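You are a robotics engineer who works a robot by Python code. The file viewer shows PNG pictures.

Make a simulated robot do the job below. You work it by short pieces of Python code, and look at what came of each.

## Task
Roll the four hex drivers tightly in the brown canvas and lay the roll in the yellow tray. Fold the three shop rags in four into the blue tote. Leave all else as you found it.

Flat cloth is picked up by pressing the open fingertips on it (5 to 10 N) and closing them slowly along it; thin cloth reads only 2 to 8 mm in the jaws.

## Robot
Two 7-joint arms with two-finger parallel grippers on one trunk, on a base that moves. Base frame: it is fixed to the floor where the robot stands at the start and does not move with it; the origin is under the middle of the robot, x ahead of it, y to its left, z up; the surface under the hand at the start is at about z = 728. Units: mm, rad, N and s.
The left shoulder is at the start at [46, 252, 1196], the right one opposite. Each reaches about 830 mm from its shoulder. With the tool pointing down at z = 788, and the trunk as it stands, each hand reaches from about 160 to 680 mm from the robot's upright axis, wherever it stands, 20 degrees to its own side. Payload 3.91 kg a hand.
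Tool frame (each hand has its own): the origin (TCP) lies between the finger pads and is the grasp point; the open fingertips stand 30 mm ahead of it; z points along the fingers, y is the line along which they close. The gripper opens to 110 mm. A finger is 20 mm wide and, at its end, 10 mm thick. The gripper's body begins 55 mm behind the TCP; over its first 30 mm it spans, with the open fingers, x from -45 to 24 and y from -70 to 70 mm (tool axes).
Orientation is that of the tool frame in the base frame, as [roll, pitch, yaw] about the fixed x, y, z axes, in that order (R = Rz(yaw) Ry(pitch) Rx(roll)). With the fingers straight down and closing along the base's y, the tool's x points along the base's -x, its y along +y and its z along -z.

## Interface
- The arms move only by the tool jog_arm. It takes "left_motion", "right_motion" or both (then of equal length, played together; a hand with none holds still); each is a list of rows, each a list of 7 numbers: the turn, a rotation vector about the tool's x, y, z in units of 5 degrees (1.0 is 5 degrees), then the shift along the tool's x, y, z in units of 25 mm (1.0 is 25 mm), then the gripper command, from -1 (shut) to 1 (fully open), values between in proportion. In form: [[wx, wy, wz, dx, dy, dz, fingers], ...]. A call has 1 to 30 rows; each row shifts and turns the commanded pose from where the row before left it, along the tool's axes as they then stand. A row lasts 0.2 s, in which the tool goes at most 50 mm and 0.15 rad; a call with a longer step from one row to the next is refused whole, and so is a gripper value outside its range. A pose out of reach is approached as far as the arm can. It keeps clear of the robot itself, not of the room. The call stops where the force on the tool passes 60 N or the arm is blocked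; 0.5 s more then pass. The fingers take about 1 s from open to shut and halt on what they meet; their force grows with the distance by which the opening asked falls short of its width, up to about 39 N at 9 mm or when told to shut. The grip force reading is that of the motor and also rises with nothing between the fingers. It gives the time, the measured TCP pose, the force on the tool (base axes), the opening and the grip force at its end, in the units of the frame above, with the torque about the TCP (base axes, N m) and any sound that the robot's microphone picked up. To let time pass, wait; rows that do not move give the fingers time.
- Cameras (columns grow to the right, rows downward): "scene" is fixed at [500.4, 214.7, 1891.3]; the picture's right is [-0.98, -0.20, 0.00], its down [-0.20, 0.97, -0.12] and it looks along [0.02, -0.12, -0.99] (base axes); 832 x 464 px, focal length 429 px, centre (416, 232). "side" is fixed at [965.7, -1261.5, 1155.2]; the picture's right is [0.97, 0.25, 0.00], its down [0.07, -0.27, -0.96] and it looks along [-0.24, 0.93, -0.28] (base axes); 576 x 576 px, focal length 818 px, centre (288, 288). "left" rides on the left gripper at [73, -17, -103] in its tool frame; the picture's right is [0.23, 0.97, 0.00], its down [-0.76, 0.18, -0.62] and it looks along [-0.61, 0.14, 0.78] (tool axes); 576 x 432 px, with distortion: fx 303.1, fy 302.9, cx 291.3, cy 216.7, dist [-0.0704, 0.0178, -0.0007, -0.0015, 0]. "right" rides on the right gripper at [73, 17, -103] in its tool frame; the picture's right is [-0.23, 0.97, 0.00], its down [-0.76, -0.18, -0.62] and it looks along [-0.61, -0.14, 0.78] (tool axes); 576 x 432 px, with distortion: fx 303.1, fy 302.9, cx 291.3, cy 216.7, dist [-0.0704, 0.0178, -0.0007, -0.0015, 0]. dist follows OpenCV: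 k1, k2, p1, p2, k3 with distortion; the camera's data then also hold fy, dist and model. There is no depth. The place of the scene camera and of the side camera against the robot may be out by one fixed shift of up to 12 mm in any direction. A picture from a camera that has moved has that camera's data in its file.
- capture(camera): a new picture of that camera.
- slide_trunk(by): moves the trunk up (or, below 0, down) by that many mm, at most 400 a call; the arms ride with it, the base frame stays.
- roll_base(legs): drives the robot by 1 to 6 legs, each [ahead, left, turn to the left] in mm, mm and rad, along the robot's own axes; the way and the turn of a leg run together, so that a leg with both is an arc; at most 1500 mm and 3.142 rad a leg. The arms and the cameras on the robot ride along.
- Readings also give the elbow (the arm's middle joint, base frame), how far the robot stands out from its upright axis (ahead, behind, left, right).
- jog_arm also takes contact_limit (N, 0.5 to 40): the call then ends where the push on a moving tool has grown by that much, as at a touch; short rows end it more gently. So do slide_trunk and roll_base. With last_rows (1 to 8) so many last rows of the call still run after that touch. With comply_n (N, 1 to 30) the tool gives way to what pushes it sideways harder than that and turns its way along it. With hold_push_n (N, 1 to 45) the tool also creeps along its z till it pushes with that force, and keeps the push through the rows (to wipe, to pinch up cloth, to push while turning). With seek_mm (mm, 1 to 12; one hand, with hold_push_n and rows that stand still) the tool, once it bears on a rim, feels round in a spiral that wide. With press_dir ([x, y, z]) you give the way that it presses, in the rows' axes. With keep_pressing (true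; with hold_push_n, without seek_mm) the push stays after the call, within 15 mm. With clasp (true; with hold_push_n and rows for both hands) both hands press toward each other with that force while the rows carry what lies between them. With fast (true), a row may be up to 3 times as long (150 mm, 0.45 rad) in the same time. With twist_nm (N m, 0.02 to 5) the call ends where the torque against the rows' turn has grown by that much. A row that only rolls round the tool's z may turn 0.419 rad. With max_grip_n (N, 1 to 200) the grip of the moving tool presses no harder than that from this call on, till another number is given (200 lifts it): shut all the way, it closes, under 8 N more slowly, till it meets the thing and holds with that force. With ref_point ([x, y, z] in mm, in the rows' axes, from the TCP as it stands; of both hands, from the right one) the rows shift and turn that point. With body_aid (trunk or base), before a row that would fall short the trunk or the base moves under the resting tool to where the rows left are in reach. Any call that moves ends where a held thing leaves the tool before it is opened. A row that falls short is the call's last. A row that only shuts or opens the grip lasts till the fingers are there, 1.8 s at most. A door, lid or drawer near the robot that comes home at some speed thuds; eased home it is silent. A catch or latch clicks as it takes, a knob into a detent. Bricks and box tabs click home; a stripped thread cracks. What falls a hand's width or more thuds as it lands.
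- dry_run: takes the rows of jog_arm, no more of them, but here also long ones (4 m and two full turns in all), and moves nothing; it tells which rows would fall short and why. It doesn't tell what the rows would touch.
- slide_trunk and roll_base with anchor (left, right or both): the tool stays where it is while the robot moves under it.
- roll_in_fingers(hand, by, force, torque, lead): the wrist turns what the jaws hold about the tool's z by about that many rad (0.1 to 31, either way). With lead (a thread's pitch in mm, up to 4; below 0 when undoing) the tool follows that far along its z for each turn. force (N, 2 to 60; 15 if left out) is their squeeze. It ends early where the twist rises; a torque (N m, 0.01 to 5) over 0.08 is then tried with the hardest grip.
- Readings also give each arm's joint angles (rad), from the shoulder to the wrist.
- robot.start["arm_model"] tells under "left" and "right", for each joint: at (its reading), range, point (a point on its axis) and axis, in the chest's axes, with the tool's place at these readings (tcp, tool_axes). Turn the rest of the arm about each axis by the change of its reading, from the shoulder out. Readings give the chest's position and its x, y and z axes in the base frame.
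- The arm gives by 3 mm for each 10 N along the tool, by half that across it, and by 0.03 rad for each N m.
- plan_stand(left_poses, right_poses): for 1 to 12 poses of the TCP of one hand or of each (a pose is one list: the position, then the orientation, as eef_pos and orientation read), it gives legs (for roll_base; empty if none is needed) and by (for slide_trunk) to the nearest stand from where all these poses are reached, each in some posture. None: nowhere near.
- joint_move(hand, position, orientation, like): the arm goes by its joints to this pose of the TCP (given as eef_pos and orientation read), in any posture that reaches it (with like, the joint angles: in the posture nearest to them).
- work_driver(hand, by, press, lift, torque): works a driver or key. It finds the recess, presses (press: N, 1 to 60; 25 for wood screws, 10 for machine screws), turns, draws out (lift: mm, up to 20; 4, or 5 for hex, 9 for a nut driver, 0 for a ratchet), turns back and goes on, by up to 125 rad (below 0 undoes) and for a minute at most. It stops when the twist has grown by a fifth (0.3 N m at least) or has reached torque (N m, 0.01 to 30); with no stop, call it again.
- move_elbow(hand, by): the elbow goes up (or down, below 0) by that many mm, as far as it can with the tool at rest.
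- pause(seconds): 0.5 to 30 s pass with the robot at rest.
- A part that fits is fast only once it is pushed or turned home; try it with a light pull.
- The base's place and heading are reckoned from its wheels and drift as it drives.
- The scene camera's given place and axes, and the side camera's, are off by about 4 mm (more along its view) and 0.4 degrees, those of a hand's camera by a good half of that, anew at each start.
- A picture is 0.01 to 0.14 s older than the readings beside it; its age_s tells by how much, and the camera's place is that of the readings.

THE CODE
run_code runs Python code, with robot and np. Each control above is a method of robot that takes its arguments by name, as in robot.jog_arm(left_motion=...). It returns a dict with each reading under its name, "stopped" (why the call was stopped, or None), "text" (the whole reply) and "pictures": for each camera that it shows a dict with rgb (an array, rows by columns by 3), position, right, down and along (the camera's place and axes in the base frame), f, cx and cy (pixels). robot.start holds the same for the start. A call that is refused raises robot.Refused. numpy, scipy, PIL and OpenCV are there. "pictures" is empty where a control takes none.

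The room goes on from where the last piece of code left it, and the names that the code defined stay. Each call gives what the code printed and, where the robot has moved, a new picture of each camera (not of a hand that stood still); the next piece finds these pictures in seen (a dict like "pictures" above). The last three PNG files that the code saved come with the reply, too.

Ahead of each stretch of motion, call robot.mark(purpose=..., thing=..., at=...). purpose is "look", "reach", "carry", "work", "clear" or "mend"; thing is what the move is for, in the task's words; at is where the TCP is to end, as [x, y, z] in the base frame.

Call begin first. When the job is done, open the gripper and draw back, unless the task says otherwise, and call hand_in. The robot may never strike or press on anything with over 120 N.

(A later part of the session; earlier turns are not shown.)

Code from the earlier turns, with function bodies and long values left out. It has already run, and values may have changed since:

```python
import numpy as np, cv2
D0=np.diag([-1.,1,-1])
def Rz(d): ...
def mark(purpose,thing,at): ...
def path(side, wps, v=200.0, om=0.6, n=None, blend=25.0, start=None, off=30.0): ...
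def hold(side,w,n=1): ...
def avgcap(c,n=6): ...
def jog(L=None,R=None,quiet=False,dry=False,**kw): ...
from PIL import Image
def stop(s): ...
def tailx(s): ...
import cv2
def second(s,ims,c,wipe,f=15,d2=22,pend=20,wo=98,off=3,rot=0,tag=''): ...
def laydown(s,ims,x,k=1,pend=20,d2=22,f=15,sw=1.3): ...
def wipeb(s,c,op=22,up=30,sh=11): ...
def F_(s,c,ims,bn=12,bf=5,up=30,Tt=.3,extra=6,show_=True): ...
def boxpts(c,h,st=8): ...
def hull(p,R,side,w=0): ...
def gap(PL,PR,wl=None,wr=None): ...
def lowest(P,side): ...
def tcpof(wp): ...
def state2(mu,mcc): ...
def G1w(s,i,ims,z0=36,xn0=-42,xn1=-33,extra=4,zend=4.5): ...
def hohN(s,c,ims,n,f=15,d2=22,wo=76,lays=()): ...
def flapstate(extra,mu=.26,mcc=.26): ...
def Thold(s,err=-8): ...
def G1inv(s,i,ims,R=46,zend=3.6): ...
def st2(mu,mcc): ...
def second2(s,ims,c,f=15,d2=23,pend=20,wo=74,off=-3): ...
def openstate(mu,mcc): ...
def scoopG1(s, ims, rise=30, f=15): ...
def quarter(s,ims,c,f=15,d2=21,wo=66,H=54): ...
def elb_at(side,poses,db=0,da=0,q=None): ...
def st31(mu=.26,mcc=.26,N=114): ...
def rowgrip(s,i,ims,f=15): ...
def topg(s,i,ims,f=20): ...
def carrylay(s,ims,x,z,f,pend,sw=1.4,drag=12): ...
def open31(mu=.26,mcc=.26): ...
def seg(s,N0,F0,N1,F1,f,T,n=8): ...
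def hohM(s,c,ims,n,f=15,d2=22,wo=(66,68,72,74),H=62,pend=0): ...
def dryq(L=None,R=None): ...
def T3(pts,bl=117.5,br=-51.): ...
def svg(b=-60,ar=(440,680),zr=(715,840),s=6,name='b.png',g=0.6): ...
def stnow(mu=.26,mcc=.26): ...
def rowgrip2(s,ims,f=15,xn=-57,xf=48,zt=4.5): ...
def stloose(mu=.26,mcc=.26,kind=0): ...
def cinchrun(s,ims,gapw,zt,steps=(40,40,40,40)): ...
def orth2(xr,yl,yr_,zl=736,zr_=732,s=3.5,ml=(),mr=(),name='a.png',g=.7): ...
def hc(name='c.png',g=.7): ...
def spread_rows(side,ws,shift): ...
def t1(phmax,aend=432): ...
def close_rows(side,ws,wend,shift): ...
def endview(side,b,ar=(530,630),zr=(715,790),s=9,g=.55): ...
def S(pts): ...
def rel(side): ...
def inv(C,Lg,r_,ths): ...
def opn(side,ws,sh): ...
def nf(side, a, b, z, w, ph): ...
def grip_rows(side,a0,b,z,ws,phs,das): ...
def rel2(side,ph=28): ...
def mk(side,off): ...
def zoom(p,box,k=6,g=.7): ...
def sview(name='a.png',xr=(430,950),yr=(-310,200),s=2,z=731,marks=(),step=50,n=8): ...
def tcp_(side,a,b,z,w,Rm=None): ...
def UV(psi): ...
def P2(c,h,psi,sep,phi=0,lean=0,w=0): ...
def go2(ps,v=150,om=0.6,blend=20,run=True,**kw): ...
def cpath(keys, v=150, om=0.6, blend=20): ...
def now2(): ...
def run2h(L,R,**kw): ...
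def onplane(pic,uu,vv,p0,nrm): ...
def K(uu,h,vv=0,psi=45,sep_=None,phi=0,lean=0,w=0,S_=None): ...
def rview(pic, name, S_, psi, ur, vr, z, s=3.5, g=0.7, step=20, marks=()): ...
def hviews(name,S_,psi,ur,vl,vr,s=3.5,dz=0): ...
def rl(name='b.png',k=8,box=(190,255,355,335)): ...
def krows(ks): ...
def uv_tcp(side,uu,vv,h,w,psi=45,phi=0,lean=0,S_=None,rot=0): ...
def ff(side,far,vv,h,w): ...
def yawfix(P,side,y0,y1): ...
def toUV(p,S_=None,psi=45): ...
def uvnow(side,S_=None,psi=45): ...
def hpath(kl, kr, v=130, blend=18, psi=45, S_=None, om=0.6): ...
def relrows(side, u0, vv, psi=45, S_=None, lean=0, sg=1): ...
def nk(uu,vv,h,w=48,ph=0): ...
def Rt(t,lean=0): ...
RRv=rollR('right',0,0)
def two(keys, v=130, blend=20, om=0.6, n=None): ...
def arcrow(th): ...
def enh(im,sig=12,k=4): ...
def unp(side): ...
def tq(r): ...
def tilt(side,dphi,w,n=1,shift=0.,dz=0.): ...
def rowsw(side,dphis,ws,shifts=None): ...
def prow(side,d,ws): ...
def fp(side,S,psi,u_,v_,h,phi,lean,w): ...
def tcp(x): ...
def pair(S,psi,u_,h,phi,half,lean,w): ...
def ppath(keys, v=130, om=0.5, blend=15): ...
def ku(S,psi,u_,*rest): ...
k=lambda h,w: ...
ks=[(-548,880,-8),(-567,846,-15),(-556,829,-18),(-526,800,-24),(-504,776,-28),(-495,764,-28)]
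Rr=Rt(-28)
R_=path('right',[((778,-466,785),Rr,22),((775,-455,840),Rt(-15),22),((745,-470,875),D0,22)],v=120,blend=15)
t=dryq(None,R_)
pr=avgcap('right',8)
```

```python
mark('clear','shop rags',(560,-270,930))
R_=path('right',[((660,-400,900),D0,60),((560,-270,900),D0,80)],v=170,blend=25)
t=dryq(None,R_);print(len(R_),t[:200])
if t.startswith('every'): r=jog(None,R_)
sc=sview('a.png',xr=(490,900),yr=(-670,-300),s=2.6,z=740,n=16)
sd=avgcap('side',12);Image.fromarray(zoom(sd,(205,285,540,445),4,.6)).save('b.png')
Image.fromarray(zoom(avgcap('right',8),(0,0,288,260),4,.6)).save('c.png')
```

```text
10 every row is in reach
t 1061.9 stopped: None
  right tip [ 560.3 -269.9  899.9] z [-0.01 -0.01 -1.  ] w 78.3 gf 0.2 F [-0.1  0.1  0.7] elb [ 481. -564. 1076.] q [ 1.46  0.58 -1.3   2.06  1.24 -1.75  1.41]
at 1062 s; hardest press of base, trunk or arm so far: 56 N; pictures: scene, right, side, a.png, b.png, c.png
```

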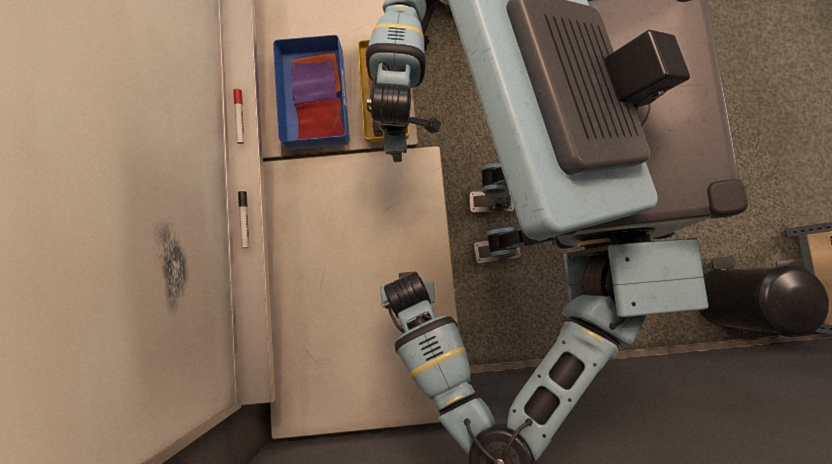

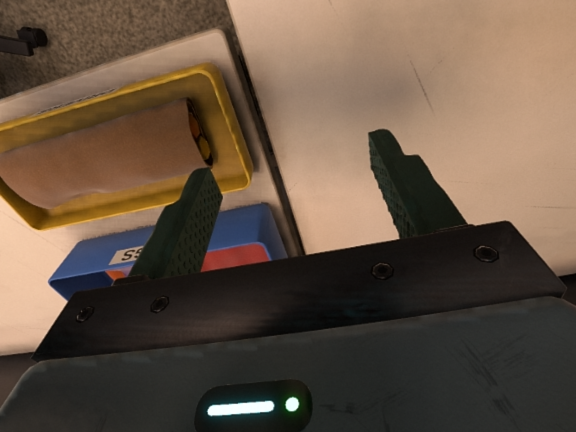

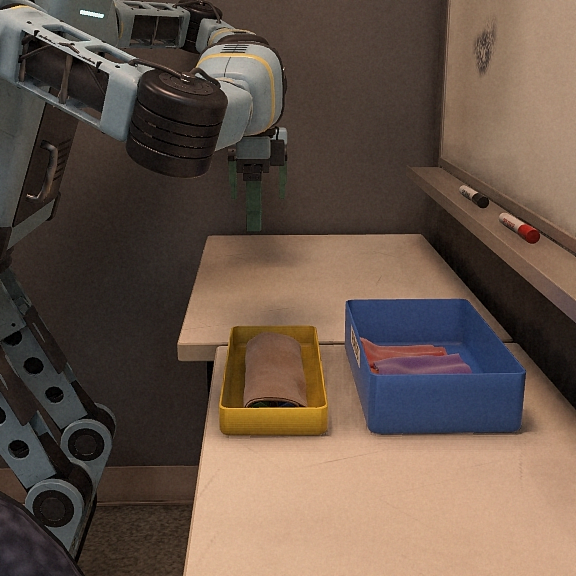

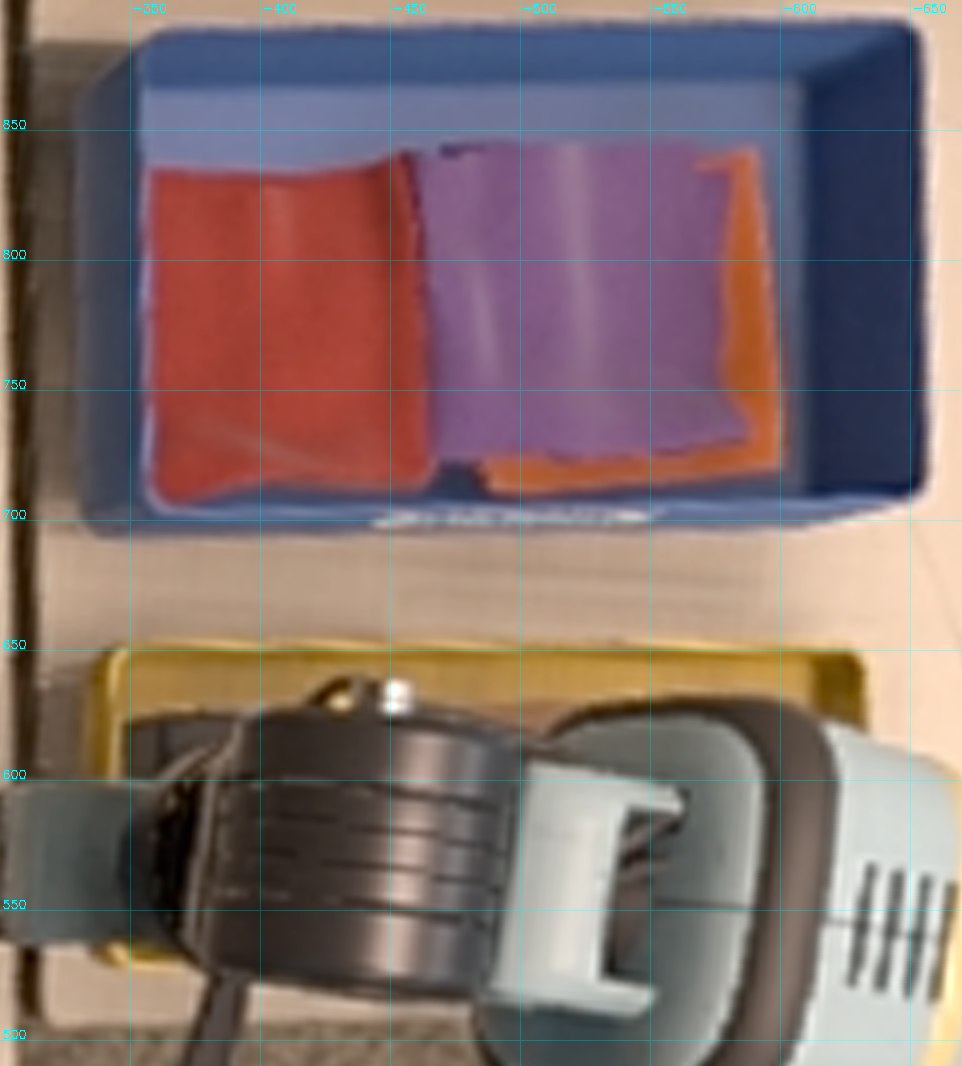

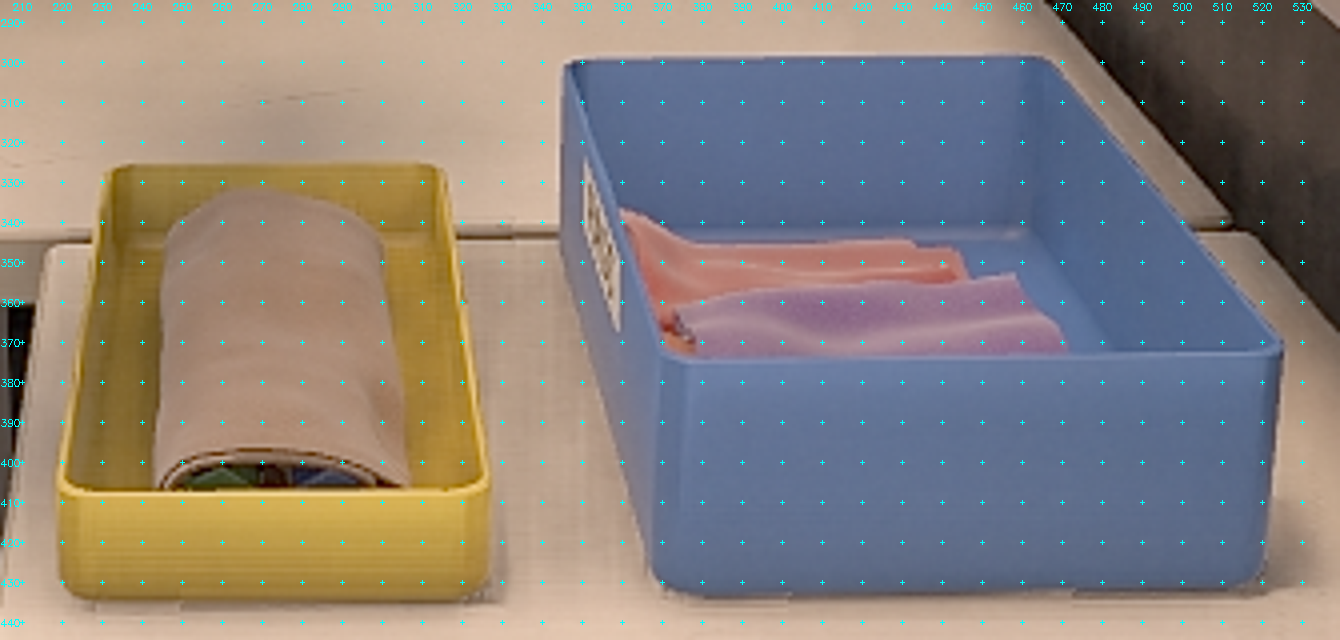

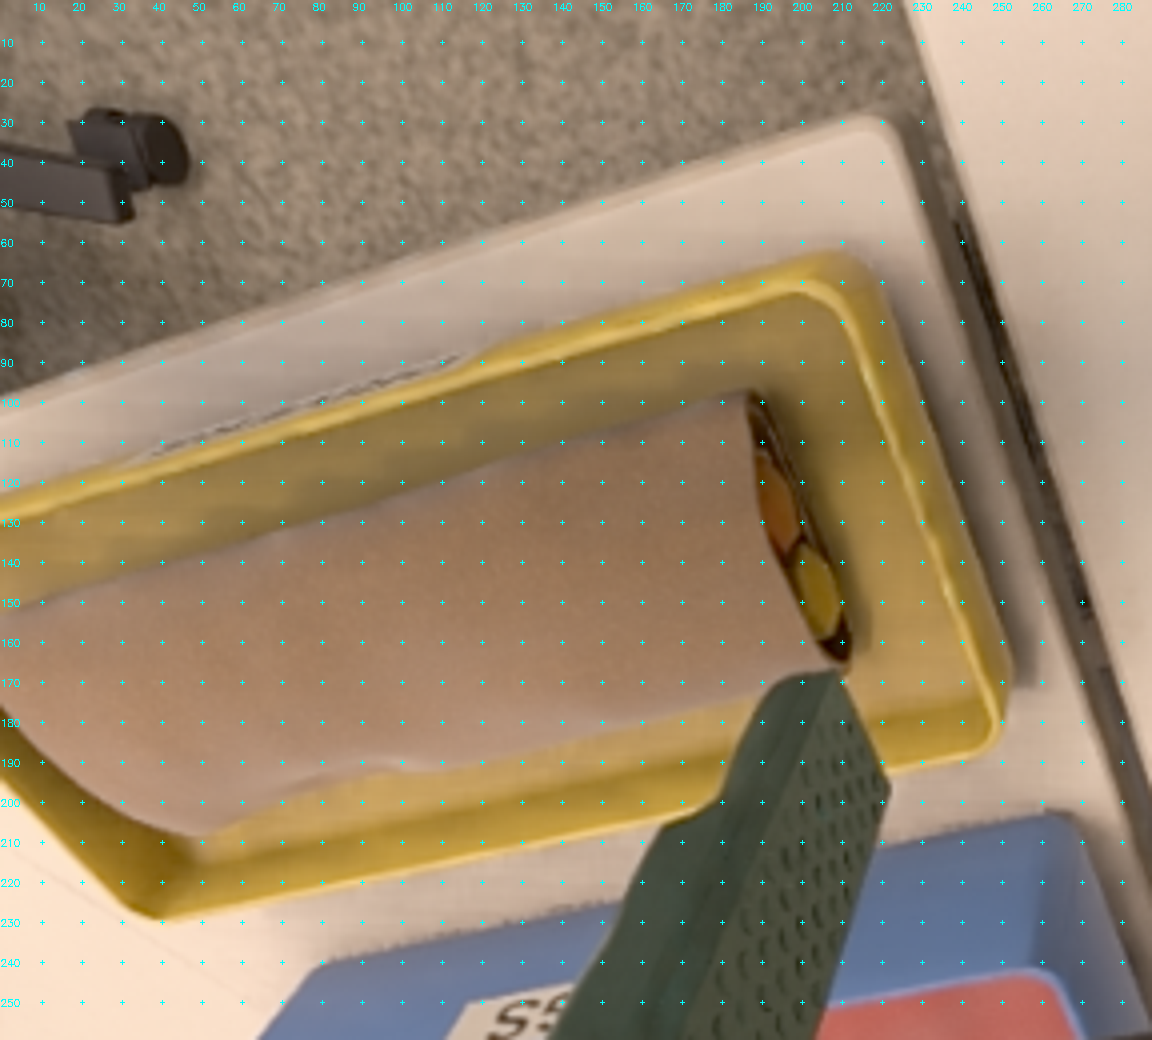

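```python
a0=avgcap('side',8)['rgb'].astype(float)
r=robot.pause(seconds=4)
a1=avgcap('side',8)['rgb'].astype(float)
d=np.abs(cv2.GaussianBlur(a1-a0,(0,0),1.2))[290:440,210:530].max();print('largest change in tray/tote',d.round(1))
s0=robot.start['pictures']
A=np.vstack([np.clip(s0['scene']['rgb'],0,255).astype(np.uint8),np.clip(avgcap('scene',4)['rgb'],0,255).astype(np.uint8)])
Image.fromarray(A).save('a.png')
B=np.hstack([np.clip(s0['side']['rgb'],0,255).astype(np.uint8),np.clip(a1,0,255).astype(np.uint8)])
Image.fromarray(B).save('b.png')
print(r['left_gripper_width'],r['right_gripper_width'])
```

```text
largest change in tray/tote 2.9
80.3 78.3
at 1066 s; hardest press of base, trunk or arm so far: 56 N; pictures: scene, side, a.png, b.png
```

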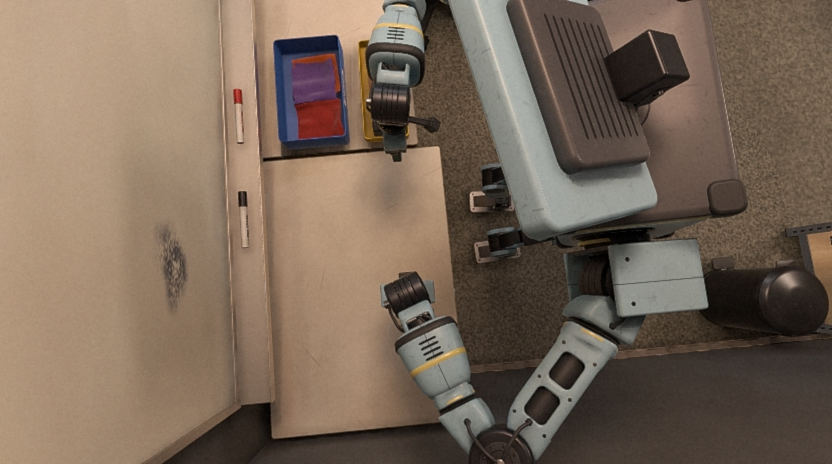

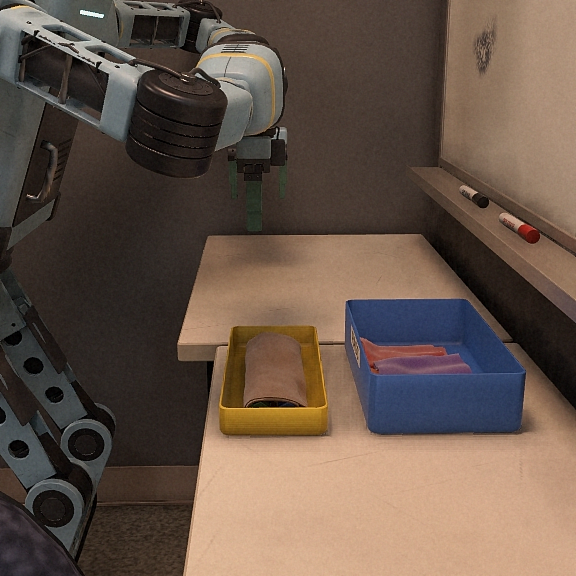

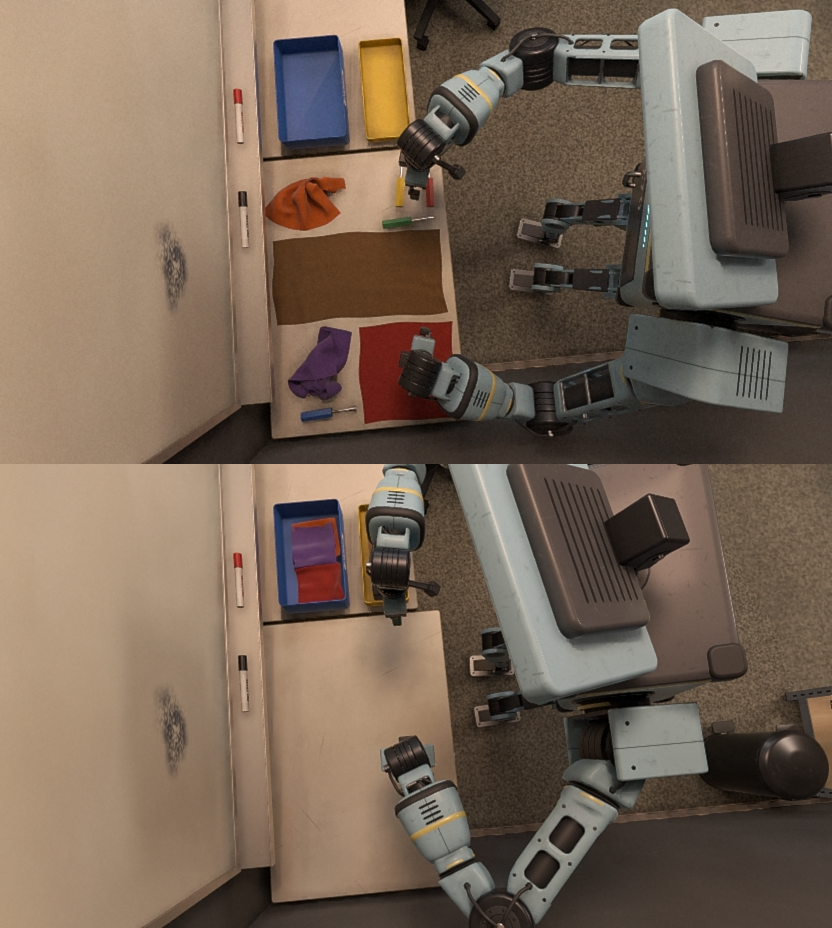

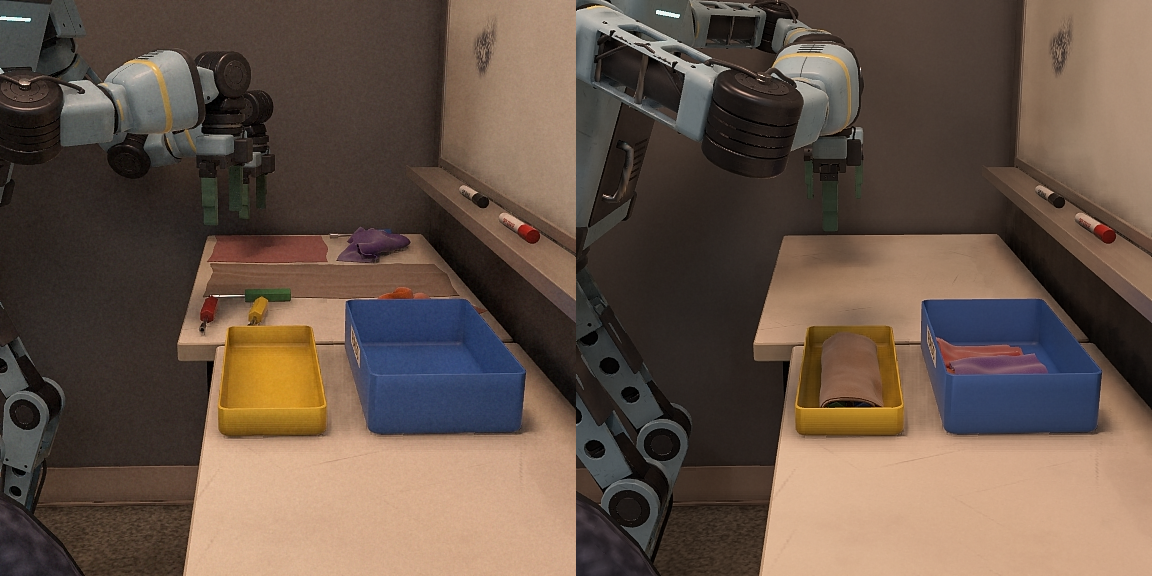

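Request:
hand_in()

```text
Handed in.
```

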